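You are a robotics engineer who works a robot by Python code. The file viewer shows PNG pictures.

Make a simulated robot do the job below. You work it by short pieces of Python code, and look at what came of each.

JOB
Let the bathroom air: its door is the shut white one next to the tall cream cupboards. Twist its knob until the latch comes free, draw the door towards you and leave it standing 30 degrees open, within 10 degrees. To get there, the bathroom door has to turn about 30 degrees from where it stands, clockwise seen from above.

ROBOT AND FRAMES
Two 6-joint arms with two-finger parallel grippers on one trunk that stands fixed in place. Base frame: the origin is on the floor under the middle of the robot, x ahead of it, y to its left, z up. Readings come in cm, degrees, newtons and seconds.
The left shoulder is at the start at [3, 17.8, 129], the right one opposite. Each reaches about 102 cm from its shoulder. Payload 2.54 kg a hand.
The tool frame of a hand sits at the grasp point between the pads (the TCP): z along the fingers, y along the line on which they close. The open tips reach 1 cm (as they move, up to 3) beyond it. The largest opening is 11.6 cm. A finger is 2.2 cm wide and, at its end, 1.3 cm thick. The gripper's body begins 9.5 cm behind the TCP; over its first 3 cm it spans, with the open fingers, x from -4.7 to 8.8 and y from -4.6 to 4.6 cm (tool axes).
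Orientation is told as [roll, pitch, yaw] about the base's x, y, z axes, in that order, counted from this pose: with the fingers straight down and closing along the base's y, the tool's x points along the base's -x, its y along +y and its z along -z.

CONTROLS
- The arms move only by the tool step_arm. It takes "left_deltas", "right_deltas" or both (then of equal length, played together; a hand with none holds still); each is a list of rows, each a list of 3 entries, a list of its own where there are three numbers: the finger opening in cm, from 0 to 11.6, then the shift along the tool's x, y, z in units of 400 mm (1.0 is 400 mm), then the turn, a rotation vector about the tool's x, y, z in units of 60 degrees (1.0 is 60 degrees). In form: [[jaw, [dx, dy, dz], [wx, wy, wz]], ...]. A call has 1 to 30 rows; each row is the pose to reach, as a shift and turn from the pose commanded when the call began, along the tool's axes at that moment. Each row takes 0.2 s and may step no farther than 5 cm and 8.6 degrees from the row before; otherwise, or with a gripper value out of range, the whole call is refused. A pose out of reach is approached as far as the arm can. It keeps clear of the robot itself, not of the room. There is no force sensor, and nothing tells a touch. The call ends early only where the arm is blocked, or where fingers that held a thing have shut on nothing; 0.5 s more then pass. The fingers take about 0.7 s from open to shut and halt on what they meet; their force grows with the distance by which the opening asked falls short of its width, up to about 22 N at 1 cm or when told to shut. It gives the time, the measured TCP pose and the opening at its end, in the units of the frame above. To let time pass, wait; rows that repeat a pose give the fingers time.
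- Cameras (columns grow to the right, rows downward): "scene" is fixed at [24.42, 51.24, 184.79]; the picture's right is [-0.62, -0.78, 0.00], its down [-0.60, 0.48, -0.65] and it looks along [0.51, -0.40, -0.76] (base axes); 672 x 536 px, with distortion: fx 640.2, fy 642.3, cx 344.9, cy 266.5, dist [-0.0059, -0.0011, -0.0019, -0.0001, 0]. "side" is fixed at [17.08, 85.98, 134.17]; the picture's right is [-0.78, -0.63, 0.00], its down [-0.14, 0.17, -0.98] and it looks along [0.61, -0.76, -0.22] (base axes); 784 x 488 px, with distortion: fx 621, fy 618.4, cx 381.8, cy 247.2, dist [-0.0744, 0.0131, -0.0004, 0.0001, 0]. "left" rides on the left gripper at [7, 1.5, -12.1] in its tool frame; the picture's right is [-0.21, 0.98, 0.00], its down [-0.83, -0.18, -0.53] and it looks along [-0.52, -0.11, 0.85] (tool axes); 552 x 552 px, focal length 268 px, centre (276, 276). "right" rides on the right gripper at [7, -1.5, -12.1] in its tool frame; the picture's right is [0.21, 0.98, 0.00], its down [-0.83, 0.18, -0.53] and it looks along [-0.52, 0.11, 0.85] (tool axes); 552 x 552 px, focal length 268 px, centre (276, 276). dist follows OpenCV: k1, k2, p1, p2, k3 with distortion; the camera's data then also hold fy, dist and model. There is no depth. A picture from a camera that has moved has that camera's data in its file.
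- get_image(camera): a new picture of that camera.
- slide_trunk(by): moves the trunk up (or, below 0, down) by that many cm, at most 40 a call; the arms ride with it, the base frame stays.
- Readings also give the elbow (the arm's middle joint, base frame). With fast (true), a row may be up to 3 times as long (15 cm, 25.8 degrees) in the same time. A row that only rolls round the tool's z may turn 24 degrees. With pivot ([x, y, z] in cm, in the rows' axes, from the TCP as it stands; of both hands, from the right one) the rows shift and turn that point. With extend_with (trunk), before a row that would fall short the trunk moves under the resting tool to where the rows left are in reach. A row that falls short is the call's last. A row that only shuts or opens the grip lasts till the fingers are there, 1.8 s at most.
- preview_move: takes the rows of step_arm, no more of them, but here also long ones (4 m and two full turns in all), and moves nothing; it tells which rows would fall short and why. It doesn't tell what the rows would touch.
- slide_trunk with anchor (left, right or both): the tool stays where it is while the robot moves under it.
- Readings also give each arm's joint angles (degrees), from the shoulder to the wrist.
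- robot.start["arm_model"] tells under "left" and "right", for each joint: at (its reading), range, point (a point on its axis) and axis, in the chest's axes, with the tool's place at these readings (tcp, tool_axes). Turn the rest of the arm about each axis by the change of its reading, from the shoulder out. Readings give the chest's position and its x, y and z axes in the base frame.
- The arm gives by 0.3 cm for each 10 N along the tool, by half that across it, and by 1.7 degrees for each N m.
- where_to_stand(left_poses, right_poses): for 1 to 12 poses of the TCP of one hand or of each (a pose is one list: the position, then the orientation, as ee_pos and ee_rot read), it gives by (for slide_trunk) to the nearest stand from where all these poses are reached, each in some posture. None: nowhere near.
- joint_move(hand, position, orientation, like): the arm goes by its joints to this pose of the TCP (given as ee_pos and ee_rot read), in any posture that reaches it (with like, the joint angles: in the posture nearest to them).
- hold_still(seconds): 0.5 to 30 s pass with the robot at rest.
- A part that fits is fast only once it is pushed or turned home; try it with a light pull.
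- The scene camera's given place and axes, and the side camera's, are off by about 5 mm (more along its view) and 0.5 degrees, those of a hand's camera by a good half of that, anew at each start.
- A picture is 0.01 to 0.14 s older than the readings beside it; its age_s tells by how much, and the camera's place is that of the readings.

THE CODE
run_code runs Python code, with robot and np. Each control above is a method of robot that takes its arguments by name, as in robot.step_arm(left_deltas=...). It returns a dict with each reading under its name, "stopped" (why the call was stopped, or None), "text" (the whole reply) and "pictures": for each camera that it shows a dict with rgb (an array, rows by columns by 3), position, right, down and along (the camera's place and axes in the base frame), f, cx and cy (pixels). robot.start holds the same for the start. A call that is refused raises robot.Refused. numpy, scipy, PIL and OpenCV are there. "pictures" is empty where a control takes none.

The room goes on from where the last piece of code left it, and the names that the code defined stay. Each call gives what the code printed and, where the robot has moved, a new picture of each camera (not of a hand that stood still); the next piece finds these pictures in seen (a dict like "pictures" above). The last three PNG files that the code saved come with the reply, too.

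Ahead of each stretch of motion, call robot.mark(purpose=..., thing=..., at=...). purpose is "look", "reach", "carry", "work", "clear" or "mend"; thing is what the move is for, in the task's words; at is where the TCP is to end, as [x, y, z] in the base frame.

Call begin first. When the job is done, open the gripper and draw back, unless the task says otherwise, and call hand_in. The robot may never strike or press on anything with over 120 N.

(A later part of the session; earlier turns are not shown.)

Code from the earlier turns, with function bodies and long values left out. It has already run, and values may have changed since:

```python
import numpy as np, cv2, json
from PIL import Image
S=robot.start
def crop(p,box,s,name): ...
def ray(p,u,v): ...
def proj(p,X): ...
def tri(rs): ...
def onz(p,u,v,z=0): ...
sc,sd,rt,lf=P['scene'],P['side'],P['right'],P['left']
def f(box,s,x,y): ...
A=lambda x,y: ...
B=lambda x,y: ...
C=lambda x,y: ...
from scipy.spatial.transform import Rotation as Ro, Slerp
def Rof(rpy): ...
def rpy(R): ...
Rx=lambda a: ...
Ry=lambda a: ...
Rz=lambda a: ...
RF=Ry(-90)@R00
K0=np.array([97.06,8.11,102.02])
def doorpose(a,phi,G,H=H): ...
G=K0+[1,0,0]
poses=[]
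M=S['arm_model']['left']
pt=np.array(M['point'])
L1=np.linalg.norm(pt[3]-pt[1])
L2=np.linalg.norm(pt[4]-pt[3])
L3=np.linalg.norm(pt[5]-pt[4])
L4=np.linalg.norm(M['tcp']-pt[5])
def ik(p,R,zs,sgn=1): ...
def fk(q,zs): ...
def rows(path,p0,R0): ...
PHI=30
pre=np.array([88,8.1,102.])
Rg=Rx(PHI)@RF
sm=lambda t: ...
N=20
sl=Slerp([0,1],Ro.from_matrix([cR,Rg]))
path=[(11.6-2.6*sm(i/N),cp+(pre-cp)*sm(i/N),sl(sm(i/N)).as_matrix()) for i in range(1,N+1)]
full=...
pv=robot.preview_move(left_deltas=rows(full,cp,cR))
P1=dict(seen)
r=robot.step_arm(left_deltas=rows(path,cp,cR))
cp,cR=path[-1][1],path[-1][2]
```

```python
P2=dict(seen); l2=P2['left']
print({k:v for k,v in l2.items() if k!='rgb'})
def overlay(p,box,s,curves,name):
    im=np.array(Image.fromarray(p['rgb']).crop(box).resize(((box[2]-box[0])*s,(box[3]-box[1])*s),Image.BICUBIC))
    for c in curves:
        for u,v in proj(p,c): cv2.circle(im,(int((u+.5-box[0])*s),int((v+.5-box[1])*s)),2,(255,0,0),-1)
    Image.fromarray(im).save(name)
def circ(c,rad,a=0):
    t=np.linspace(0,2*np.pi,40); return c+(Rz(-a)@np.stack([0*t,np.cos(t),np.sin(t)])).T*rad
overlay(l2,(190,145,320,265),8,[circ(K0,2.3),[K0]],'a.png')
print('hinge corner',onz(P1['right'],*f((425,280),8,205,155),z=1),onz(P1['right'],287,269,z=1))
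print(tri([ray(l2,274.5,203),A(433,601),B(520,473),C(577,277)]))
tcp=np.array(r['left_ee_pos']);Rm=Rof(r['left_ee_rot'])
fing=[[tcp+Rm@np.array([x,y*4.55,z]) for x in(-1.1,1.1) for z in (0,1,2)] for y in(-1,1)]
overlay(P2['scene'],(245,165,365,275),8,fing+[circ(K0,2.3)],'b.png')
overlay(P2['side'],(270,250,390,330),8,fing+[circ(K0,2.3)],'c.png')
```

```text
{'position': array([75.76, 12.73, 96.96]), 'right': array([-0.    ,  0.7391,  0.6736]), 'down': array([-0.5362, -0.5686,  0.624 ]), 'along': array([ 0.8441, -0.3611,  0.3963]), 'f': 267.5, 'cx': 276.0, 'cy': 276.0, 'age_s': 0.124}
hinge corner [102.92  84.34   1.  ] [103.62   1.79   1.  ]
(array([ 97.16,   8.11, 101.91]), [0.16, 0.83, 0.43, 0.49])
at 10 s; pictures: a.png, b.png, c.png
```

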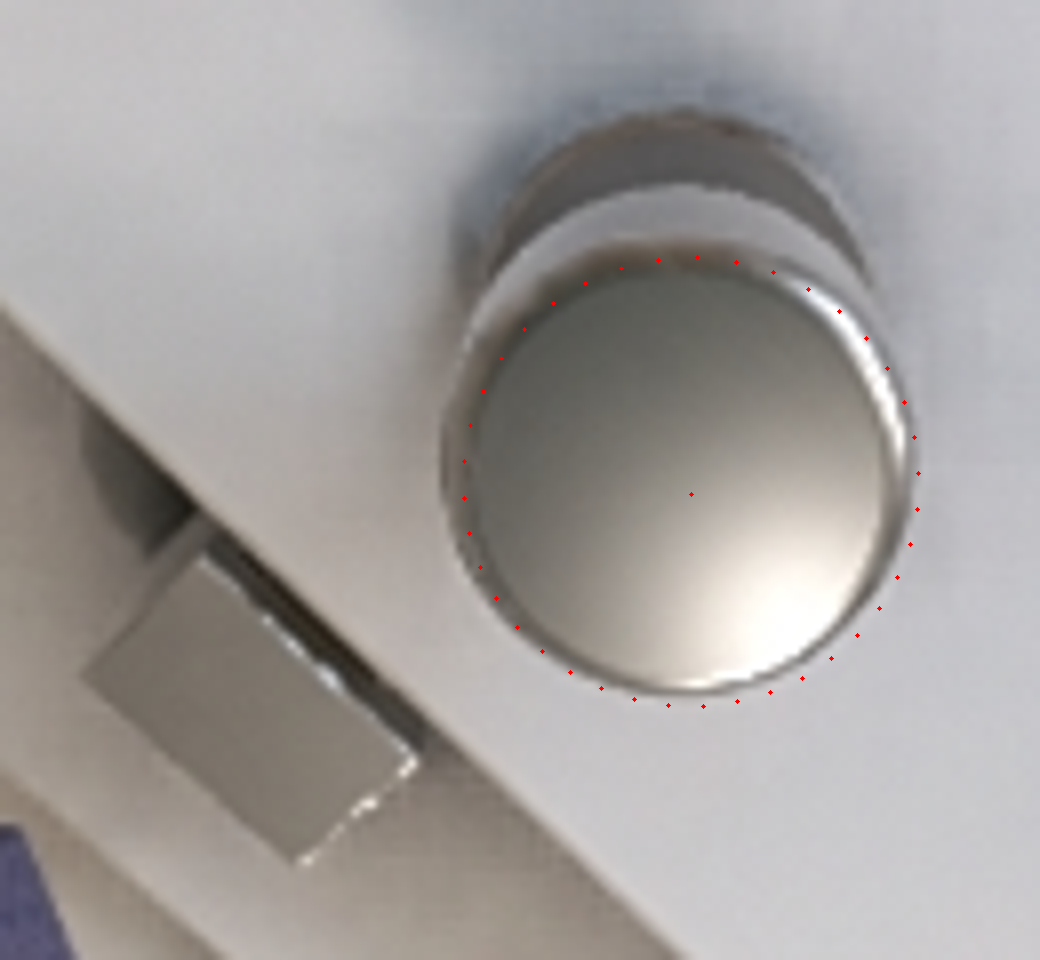

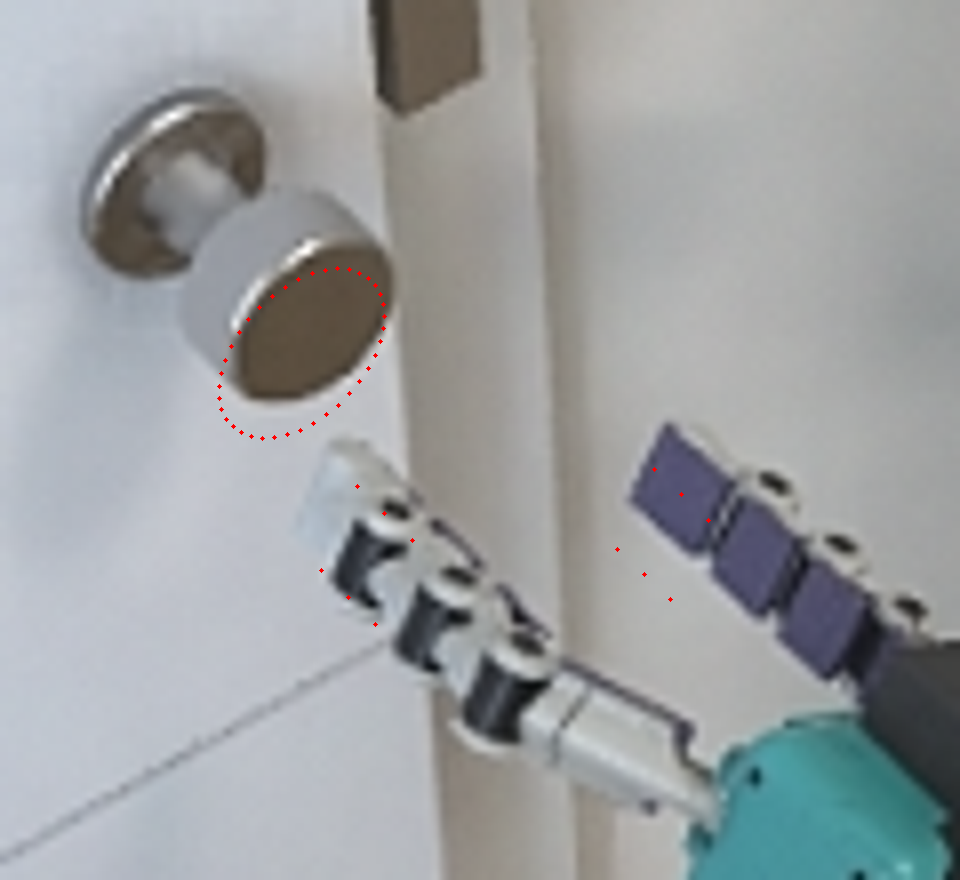

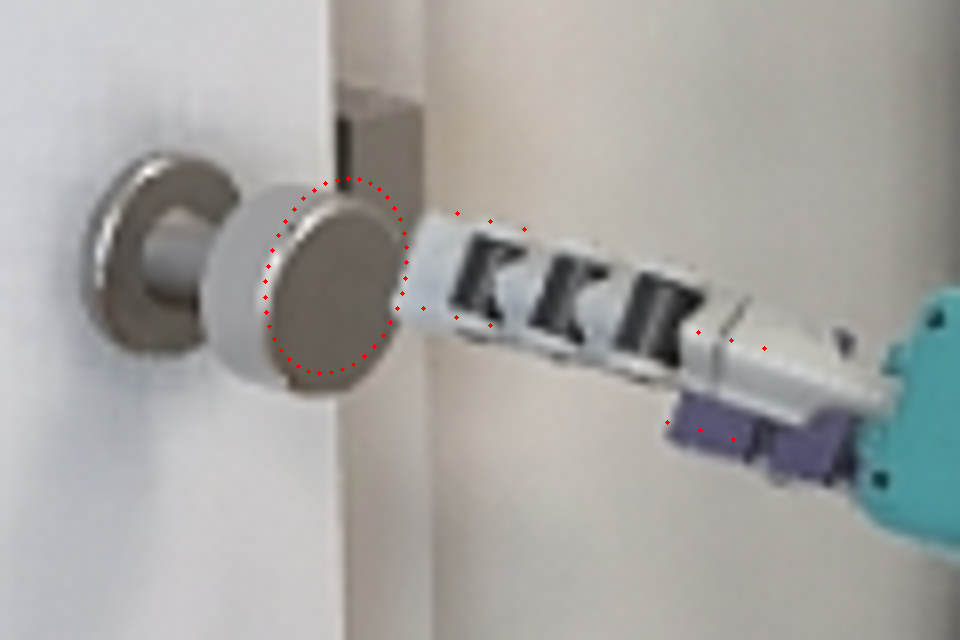

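```python
fing=[[tcp+Rm@np.array([x,y*4.555,z]) for x in(-1.1,1.1) for z in np.arange(-5,2.1,.5)] for y in(-1,1)]
overlay(l2,(110,235,230,385),7,fing,'a.png')
overlay(l2,(330,200,450,350),7,fing,'b.png')
```

```text
at 10 s; pictures: a.png, b.png
```

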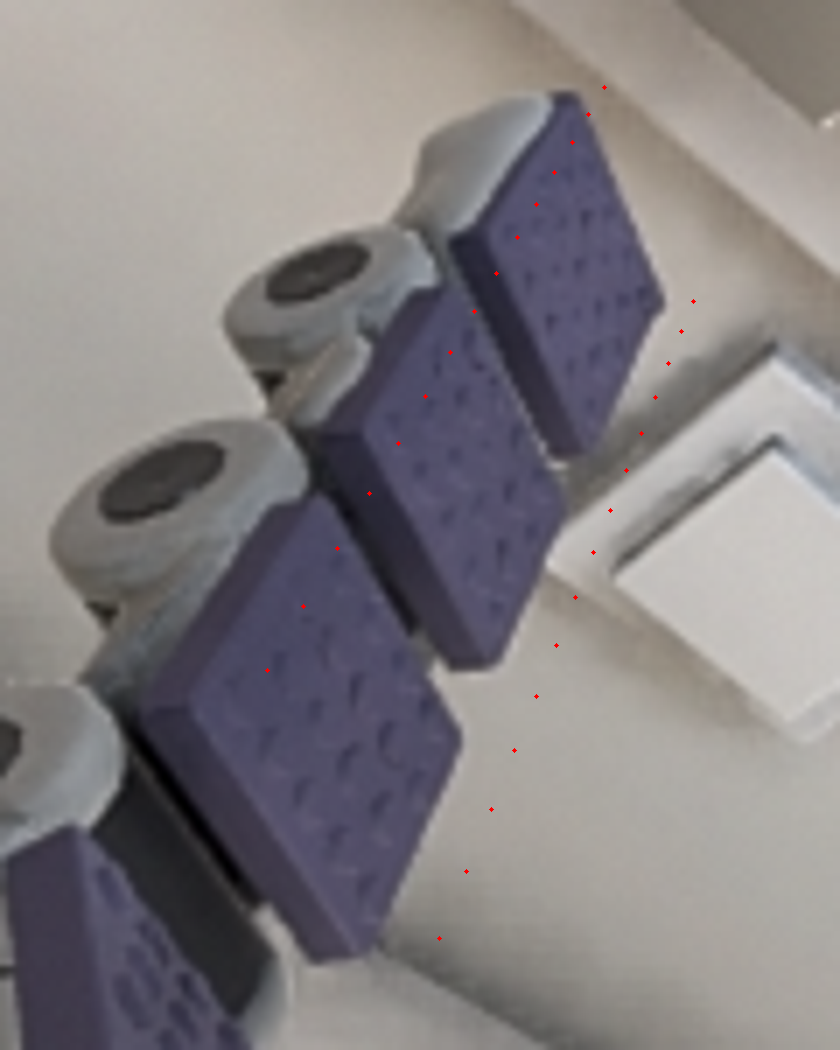

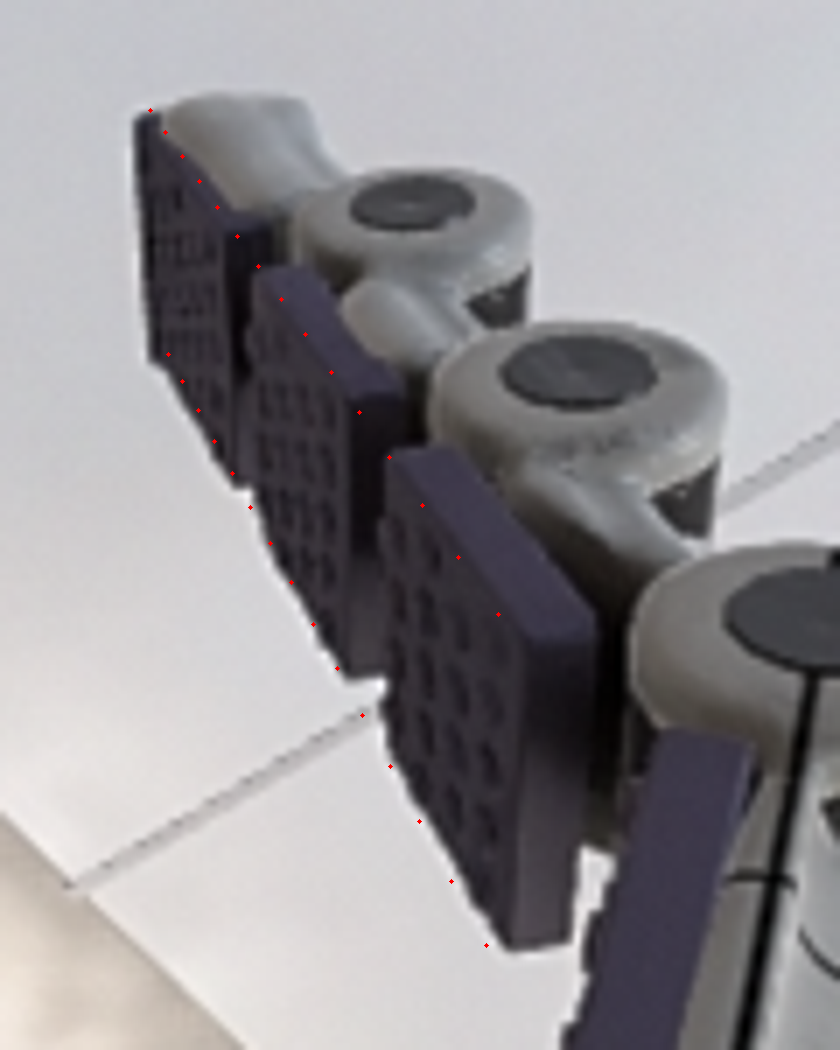

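```python
u,v=f((190,145),8,678,483)
print(u,v)
rs=[ray(l2,u+2.5,v-.5)]*3+[ray(sc,*f((245,165),8,313-14,320+50)),ray(sd,*f((270,250),8,337-1,296-18))]
print(tri(rs))
```

```text
274.25 204.875
(array([ 96.88,   8.32, 101.92]), [0.02, 0.02, 0.02, 0.1, 0.13])
at 10 s; pictures: none, as the robot has not moved
```

```python
def go(path):
    global cp,cR,r
    r=robot.step_arm(left_deltas=rows(path,cp,cR))
    print('stopped:',r['stopped']); print('\n'.join(l for l in r['text'].split('\n') if not l.startswith('right')))
    cp,cR=path[-1][1],path[-1][2]
    print('cmd',cp.round(2),rpy(cR).round(1),'err',(np.array(r['left_ee_pos'])-cp).round(2),Ro.from_matrix(cR.T@Rof(r['left_ee_rot'])).as_rotvec(degrees=True).round(2))
G=np.array([98.2,8.35,101.85])
robot.mark(purpose="reach",thing="bathroom door knob",at=G.tolist())
N=6
go([(9-2*sm(i/N),cp+(G-cp)*sm(i/N),cR) for i in range(1,N+1)])
```

```text
stopped: None
time_s: 11.2
left_ee_pos: [98.05, 8.09, 101.95]
left_ee_rot: [89.6, -60.1, -89.9]
left_grip_width: 7.18
left_joint angles: [-7.8, 61.5, 0.0, 114.3, -90.6, 7.7, 60.6]
left_elbow: [33.88, 13.5, 115.9]
left joints allow a turn about the tool's z of: [230.0, -110.0]
trunk travel left (down, up): [-3.8, 50.2]
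chest position: [0.35, -0.08, 98.84]
chest axes: [[1.0, 0.0, -0.0037], [0.0, 1.0, 0.0002], [0.0037, -0.0002, 1.0]]
cmd [ 98.2    8.35 101.85] [ 90. -60. -90.] err [-0.15 -0.26  0.1 ] [ 0.31  0.05 -0.1 ]
at 11 s; pictures: scene, left, side
```

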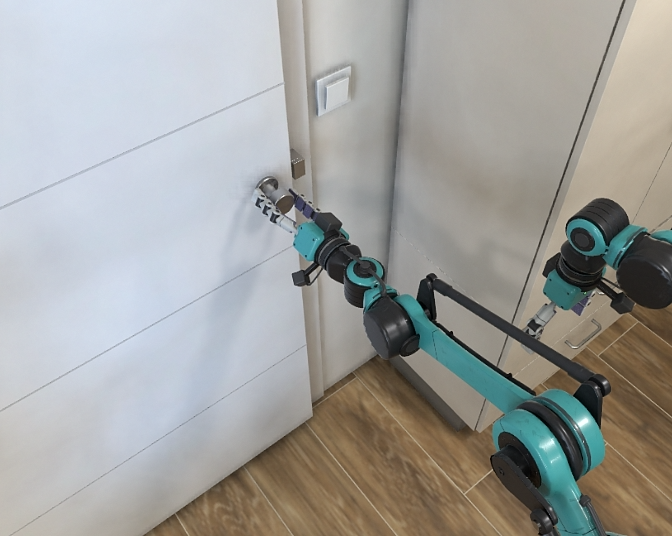

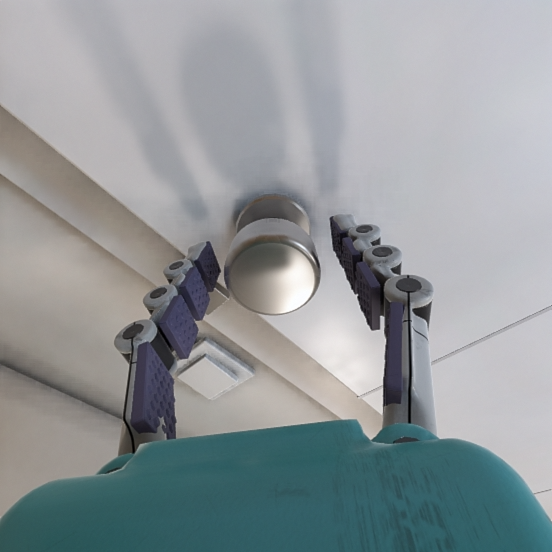

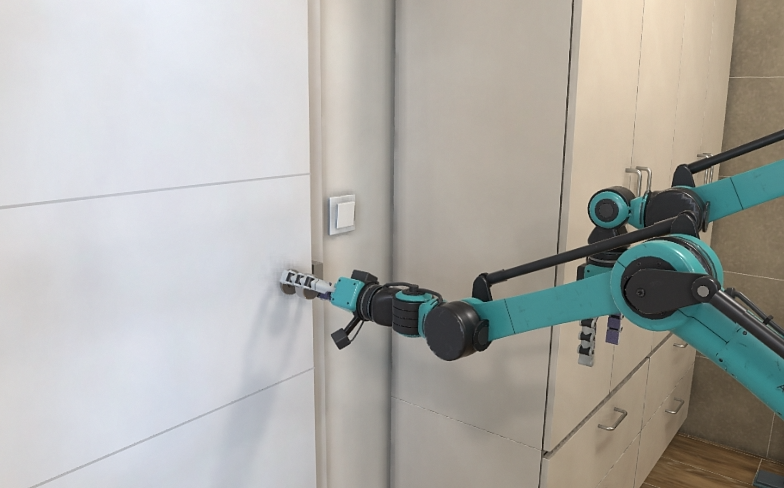

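```python
P3=dict(seen); l3=P3['left']; r3=r
def corr(p,rr):
    q=dict(p); q['position']=p['position']+0.17*p['right']-0.04*p['down']; return q
l2c,l3c=corr(l2,None),corr(l3,None)
K1=np.array([96.95,8.25,101.9])
cv=[circ(K1,2.1),circ(K1+[.3,0,0],2.4),circ(K1+[2.3,0,0],2.4),[K1]]
overlay(l3c,(205,180,335,325),7,cv,'a.png')
overlay(l2c,(230,150,320,245),10,cv,'b.png')
```

```text
at 11 s; pictures: a.png, b.png
```

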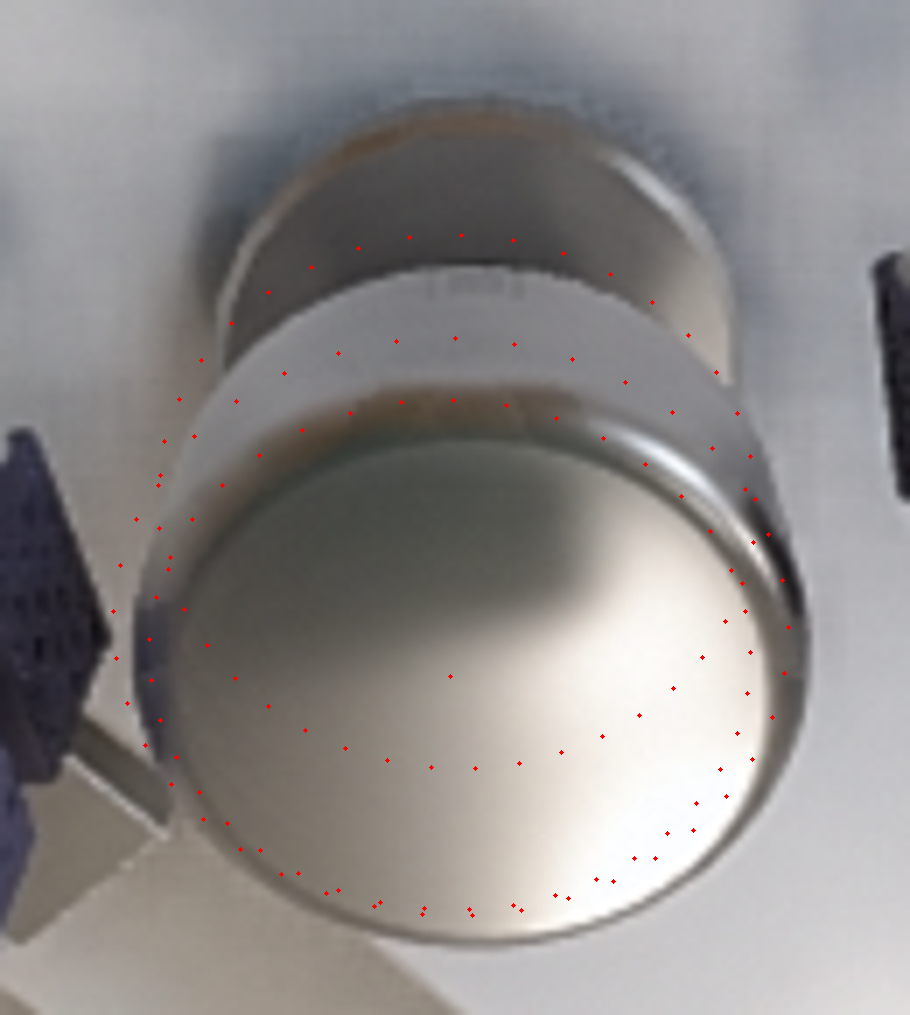

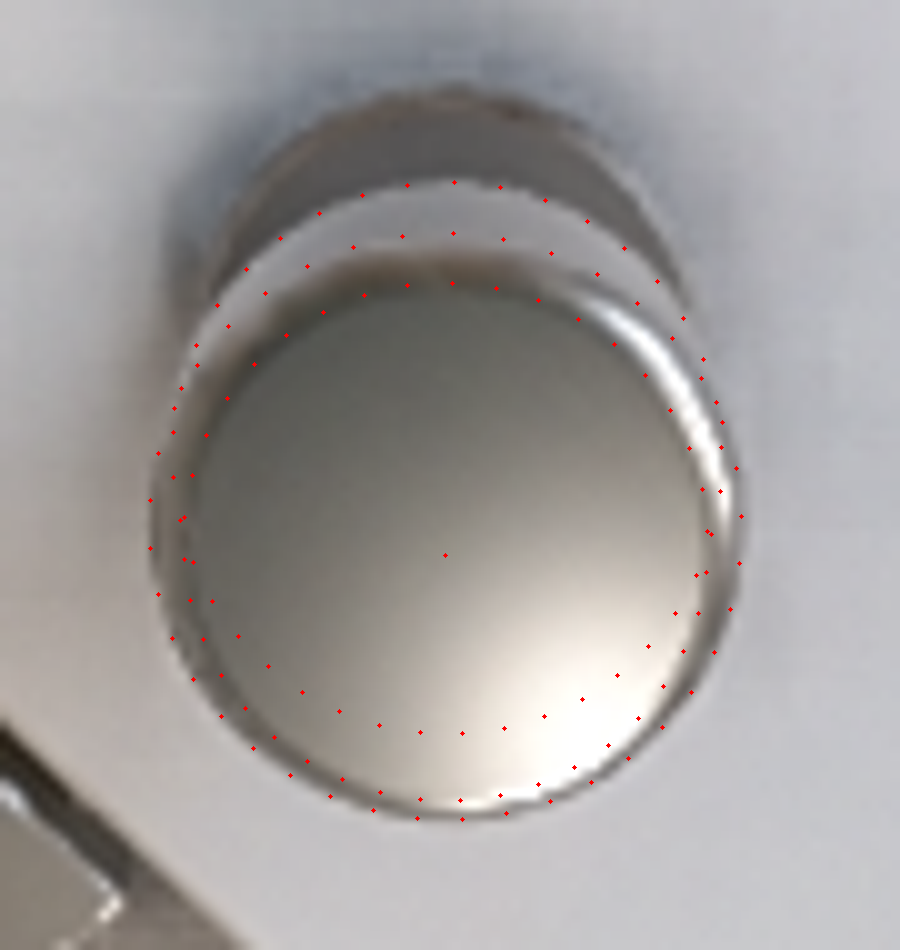

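```python
G=cp+np.array([0,.12,.15])
robot.mark(purpose="reach",thing="bathroom door knob",at=G.tolist())
go([(0,G,cR),(0,G,cR),(0,G,cR)])
P4=dict(r['pictures']); r4=r; print(P4.keys())
if 4.0<r['left_grip_width']<5.3:
    robot.mark(purpose="work",thing="bathroom door knob",at=G.tolist())
    N=8
    go([(0,G,Rx(PHI-50*sm(i/N))@RF) for i in range(1,N+1)])
    P5=dict(r['pictures'])
    crop(P4['left'],(150,150,380,360),4,'a.png')
    crop(P5['left'],(120,130,380,360),4,'b.png')
    crop(P5['scene'],(230,130,330,240),8,'c.png')
```

```text
stopped: None
time_s: 12.4
left_ee_pos: [98.03, 8.29, 102.19]
left_ee_rot: [89.6, -60.0, -89.6]
left_grip_width: 4.51
left_joint angles: [-7.7, 61.3, 0.0, 114.2, -90.2, 7.8, 60.3]
left_elbow: [33.85, 13.65, 116.19]
left joints allow a turn about the tool's z of: [230.0, -110.0]
trunk travel left (down, up): [-3.8, 50.2]
chest position: [0.44, 0.16, 98.89]
chest axes: [[1.0, 0.0, -0.0041], [0.0, 1.0, 0.0004], [0.0041, -0.0004, 1.0]]
cmd [ 98.2    8.47 102.  ] [ 90. -60. -90.] err [-0.17 -0.18  0.19] [ 0.05  0.2  -0.  ]
dict_keys([])
stopped: None
time_s: 14.5
left_ee_pos: [98.16, 8.36, 102.26]
left_ee_rot: [-90.3, -70.8, 90.1]
left_grip_width: 4.56
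left_joint angles: [-7.6, 61.5, 0.0, 114.1, -92.4, 7.5, 111.5]
left_elbow: [33.69, 13.59, 115.7]
left joints allow a turn about the tool's z of: [280.0, -60.0]
trunk travel left (down, up): [-3.8, 50.2]
chest position: [0.41, 0.19, 98.89]
chest axes: [[1.0, 0.0001, -0.0037], [-0.0001, 1.0, 0.0001], [0.0037, -0.0001, 1.0]]
cmd [ 98.2    8.47 102.  ] [-90. -70.  90.] err [-0.04 -0.11  0.26] [ 0.21 -0.03  0.8 ]
Traceback (most recent call last):
  File "code12", line 11, in <module>
    crop(P4['left'],(150,150,380,360),4,'a.png')
         ~~^^^^^^^^
KeyError: 'left'
at 14 s; pictures: scene, left, side
```

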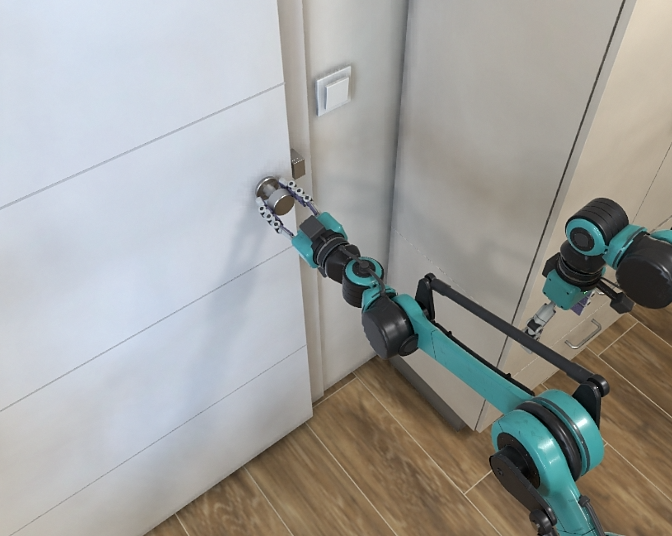

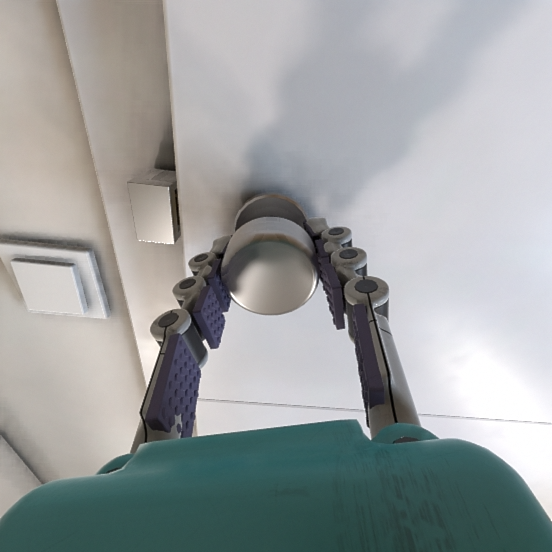

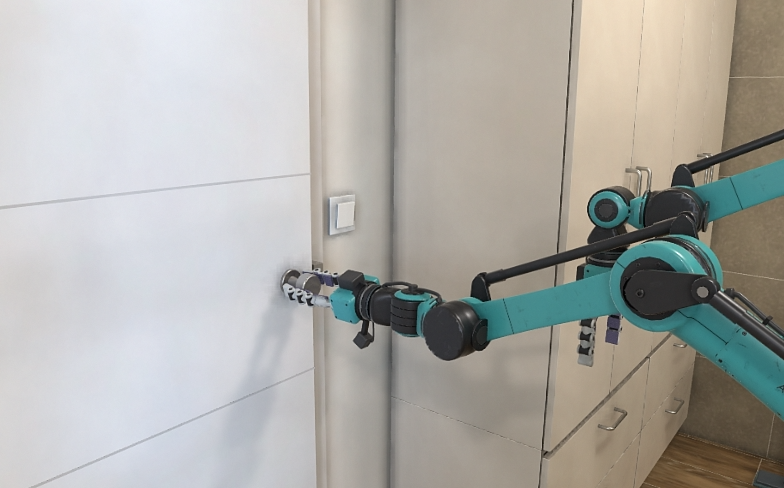

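```python
P5=dict(seen); r5=r
def cropg(p,box,s,name,g=.6):
    q=dict(p); q['rgb']=((p['rgb']/255.)**g*255).astype(np.uint8); crop(q,box,s,name)
cropg(P5['left'],(115,150,205,260),9,'a.png')
crop(P5['left'],(205,180,335,325),7,'b.png')
crop(P5['scene'],(230,130,330,240),8,'c.png')
```

```text
at 14 s; pictures: a.png, b.png, c.png
```

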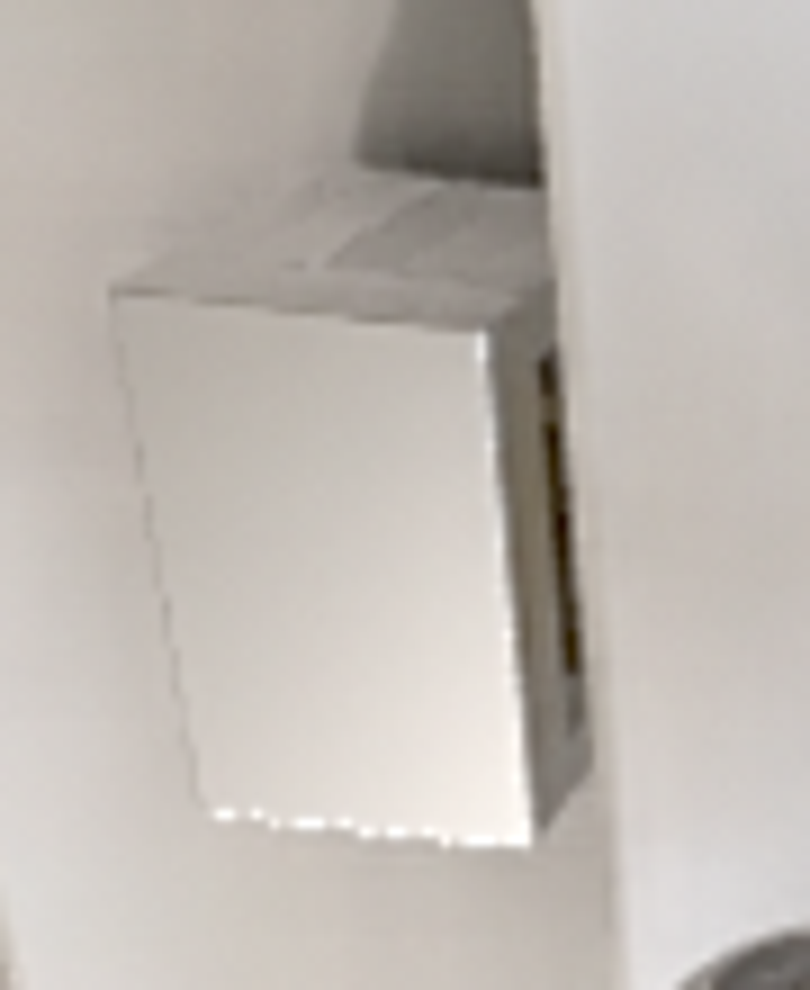

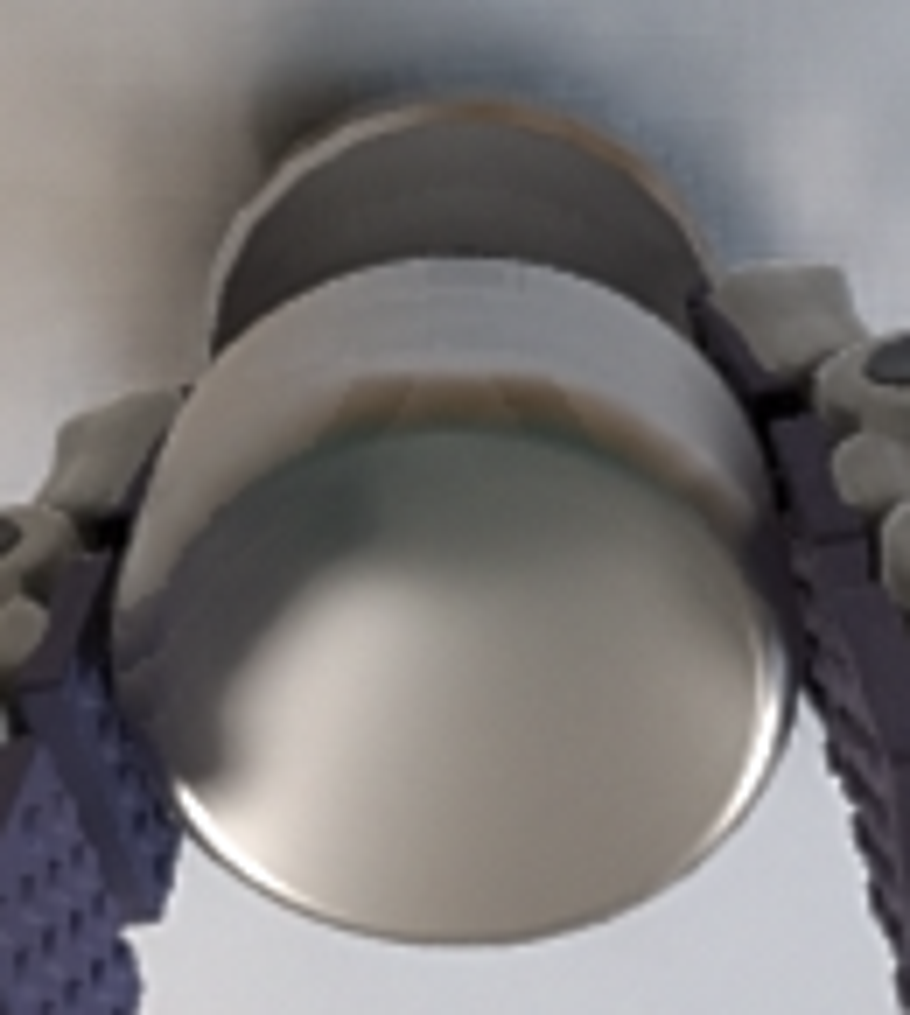

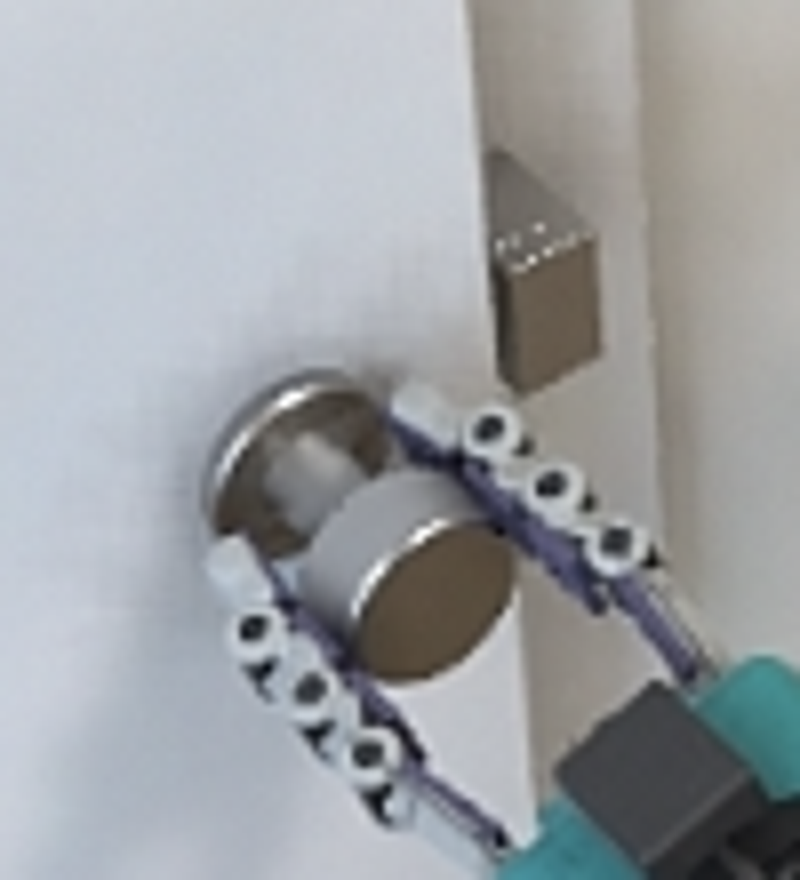

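```python
robot.mark(purpose="work",thing="bathroom door knob",at=G.tolist())
N=5
go([(0,G,Rx(PHI-50-25*sm(i/N))@RF) for i in range(1,N+1)])
l6=robot.get_image(camera='left')['pictures']['left']
u,v=proj(l6,[103.3,0.5,102.1])[0].astype(int); print(u,v)
cropg(l6,(u-50,v-55,u+50,v+55),9,'a.png')
```

```text
stopped: None
time_s: 16.0
left_ee_pos: [98.16, 8.48, 102.25]
left_ee_rot: [-89.9, -45.4, 90.0]
left_grip_width: 4.54
left_joint angles: [-7.6, 61.4, 0.0, 114.2, -91.8, 7.7, 136.4]
left_elbow: [33.69, 13.71, 116.03]
left joints allow a turn about the tool's z of: [310.0, -40.0]
trunk travel left (down, up): [-3.8, 50.2]
chest position: [0.35, 0.06, 98.87]
chest axes: [[1.0, 0.0001, -0.004], [-0.0001, 1.0, -0.0003], [0.004, 0.0003, 1.0]]
cmd [ 98.2    8.47 102.  ] [-90. -45.  90.] err [-0.04  0.01  0.25] [-0.1 -0.   0.4]
163 161
at 16 s; pictures: scene, left, side, a.png
```

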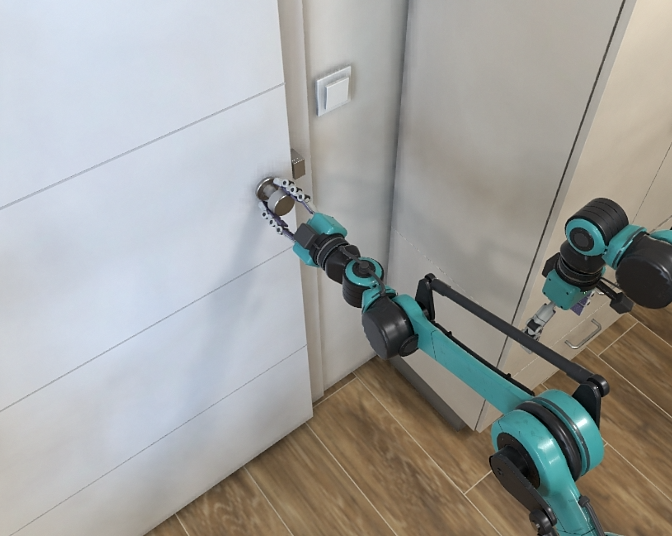

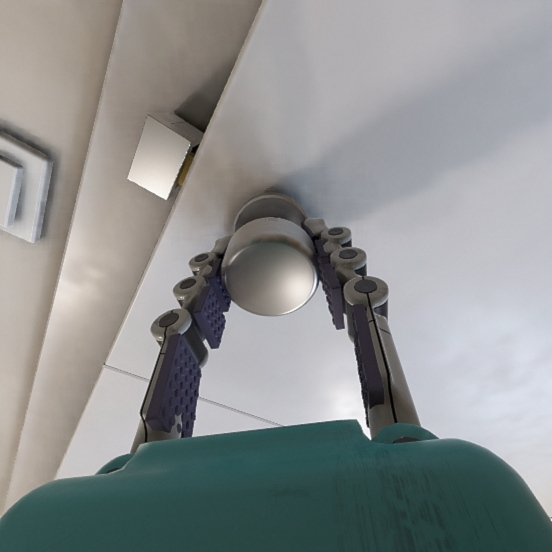

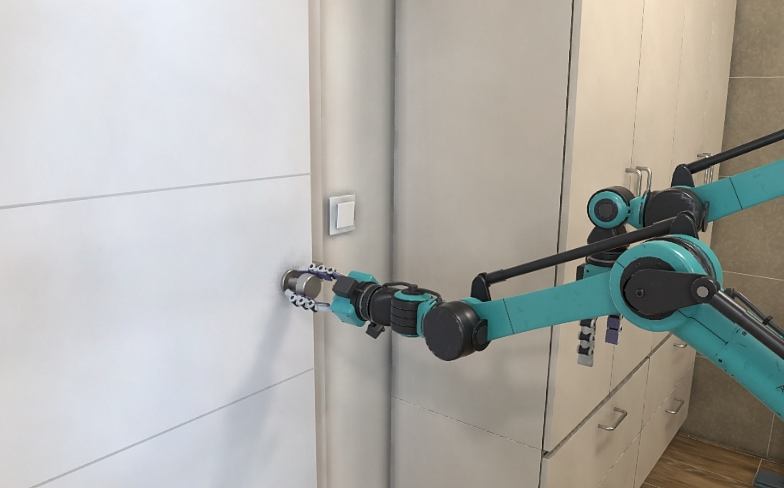

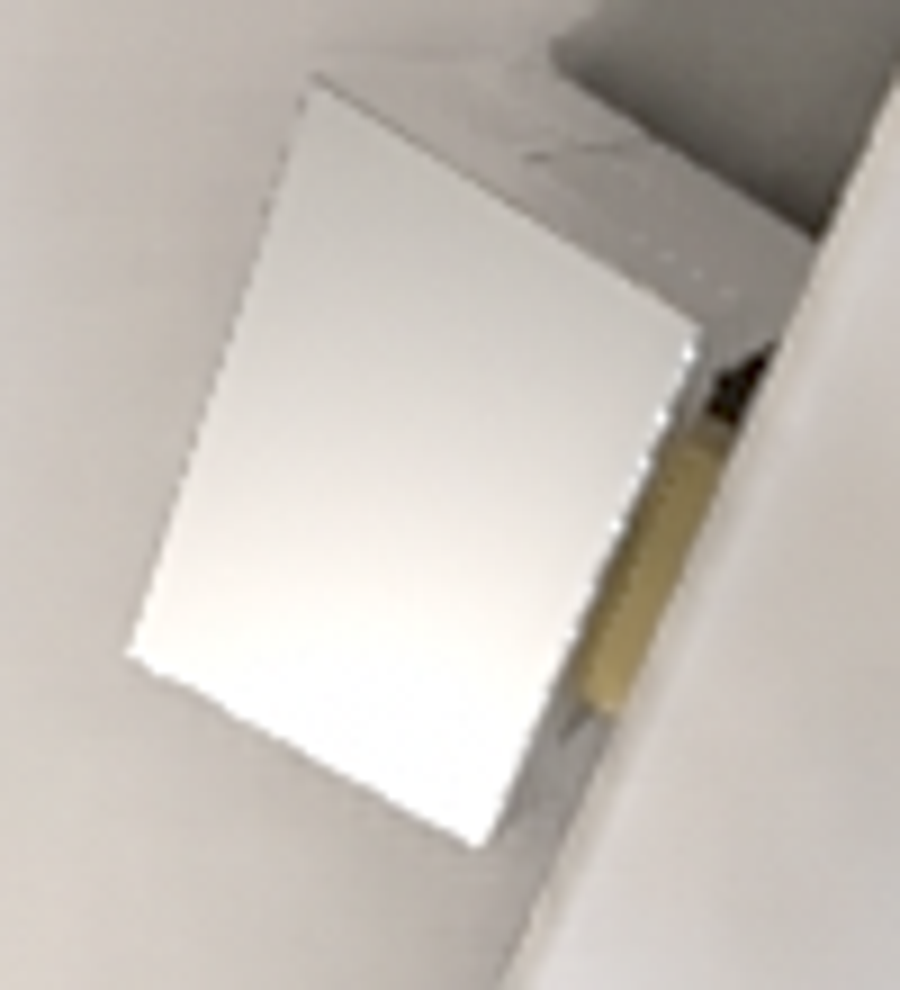

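```python
P6=dict(seen); r6=r
def avg(cam,n=8):
    ps=[robot.get_image(camera=cam)['pictures'][cam] for _ in range(n)]
    q=dict(ps[0]); q['f32']=np.mean([p['rgb'].astype(float) for p in ps],0); q['rgb']=q['f32'].round().astype(np.uint8); return q
a6=avg('left')
im=Image.fromarray(a6['rgb']).crop((160,135,210,205)); 
W=Image.new('RGB',(1400,980)); W.paste(im.resize((700,980),Image.NEAREST),(0,0)); W.paste(im.resize((700,980),Image.LANCZOS),(700,0)); W.save('a.png')
def hp(p,box,s,k=10):
    g=p['rgb'].astype(np.float32).mean(2); h=cv2.GaussianBlur(g,(0,0),.6)-cv2.GaussianBlur(g,(0,0),2.5)
    h=np.clip(128+k*h,0,255)[box[1]:box[3],box[0]:box[2]]
    return cv2.resize(h,None,fx=s,fy=s,interpolation=cv2.INTER_CUBIC).clip(0,255).astype(np.uint8)
Image.fromarray(np.hstack([hp(p,(215,185,325,320),5,18) for p in (P3['left'],P5['left'],a6)])).save('b.png')
Image.fromarray(np.hstack([np.array(Image.fromarray(p['side']['rgb']).crop((275,255,335,315)).resize((540,540),Image.BICUBIC)) for p in (P1,P5,P6)])).save('c.png')
```

```text
at 16 s; pictures: a.png, b.png, c.png
```

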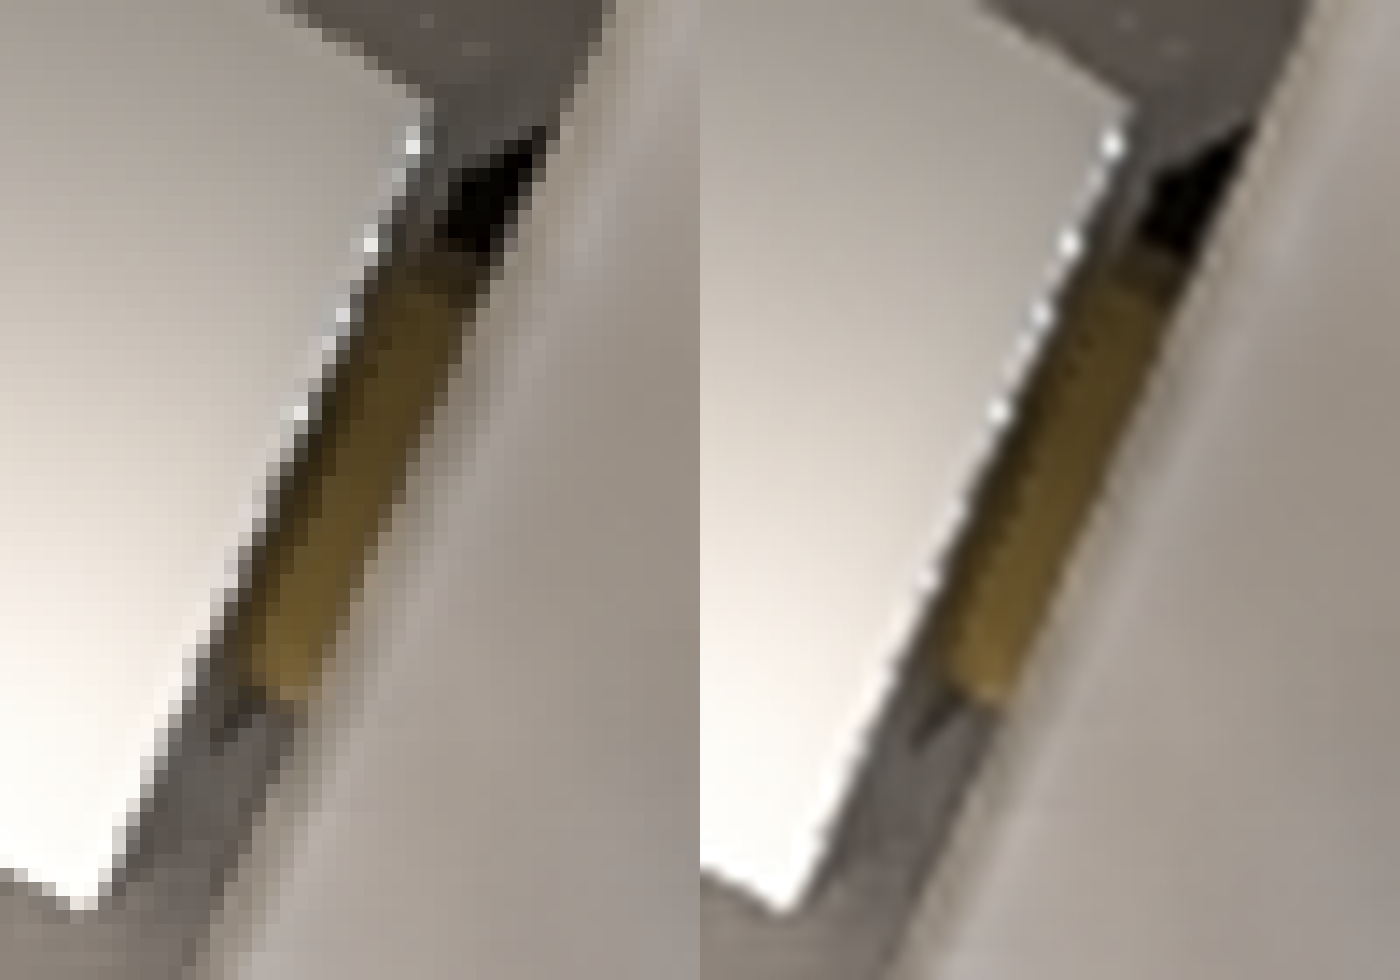

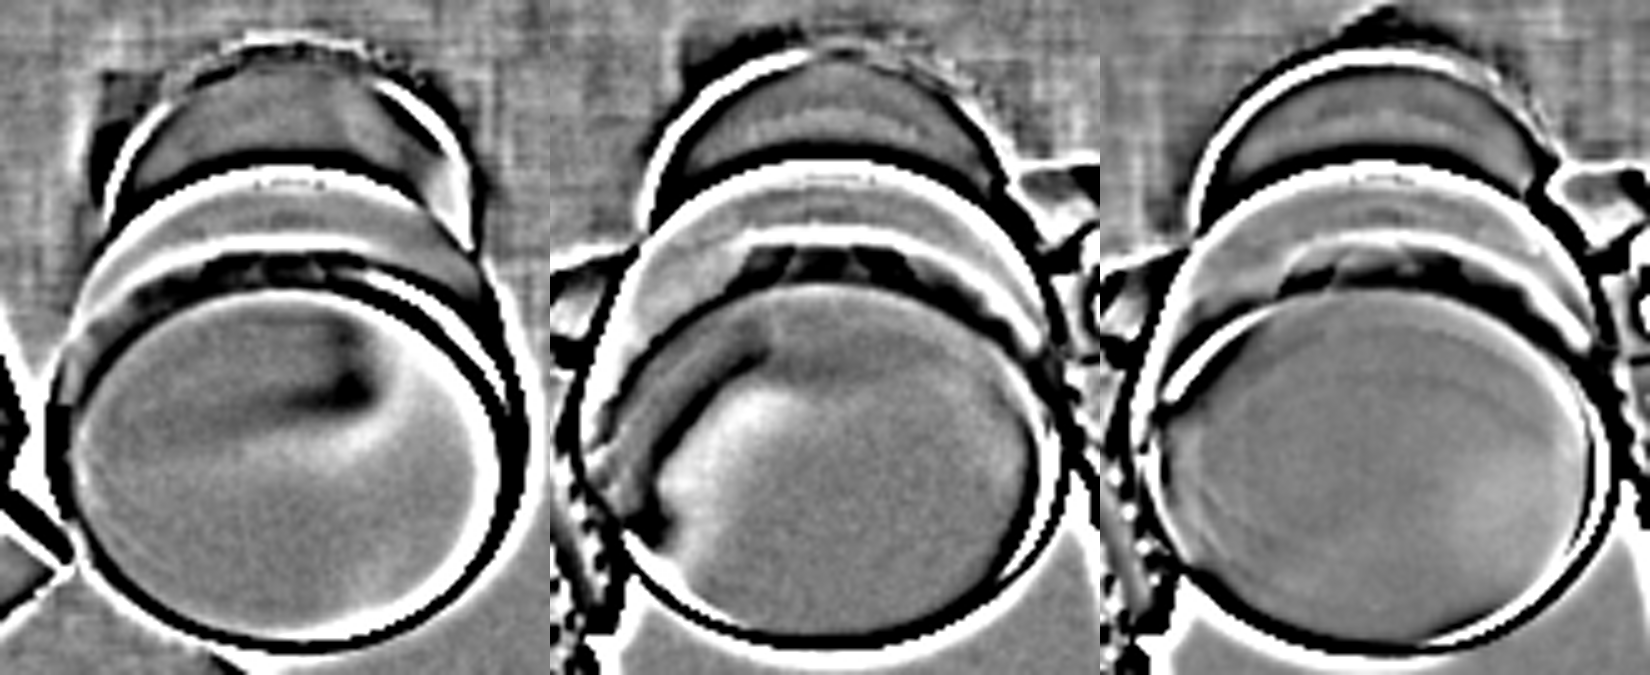

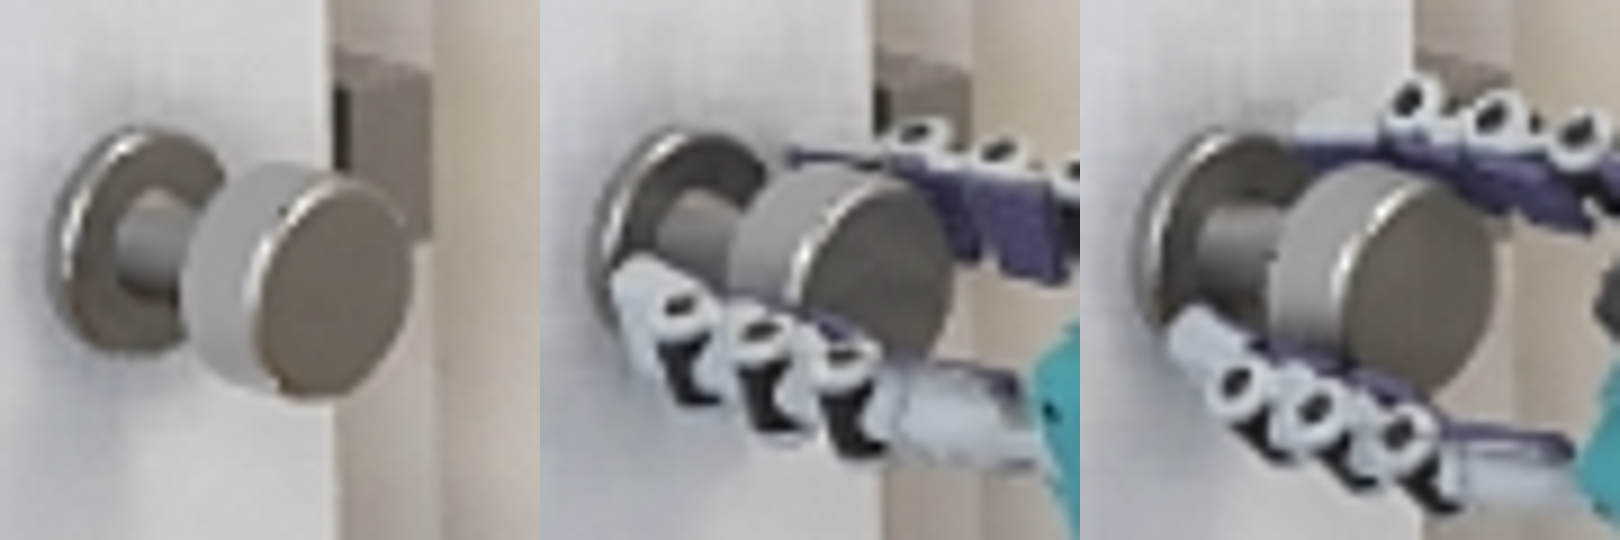

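```python
robot.mark(purpose="work",thing="bathroom door knob",at=G.tolist())
N=4
go([(0,G,Rx(PHI-75-20*sm(i/N))@RF) for i in range(1,N+1)])
def gap(name='a.png',c=[103.3,1.5,102.1]):
    l=robot.get_image(camera='left')['pictures']['left']
    u,v=proj(l,c)[0].astype(int)
    cropg(l,(u-45,v-45,u+45,v+45),11,name); return l
l7=gap()
```

```text
stopped: None
time_s: 17.4
left_ee_pos: [98.23, 8.66, 102.13]
left_ee_rot: [-90.1, -26.0, 90.3]
left_grip_width: 4.58
left_joint angles: [-7.6, 61.5, 0.0, 114.2, -92.6, 7.8, 156.6]
left_elbow: [33.69, 14.0, 115.86]
left joints allow a turn about the tool's z of: [330.0, -20.0]
trunk travel left (down, up): [-3.8, 50.2]
chest position: [0.35, 0.08, 98.87]
chest axes: [[1.0, 0.0002, -0.004], [-0.0002, 1.0, -0.0005], [0.004, 0.0005, 1.0]]
cmd [ 98.2    8.47 102.  ] [-90. -25.  90.] err [0.03 0.19 0.13] [-0.03 -0.27  1.  ]
at 17 s; pictures: scene, left, side, a.png
```

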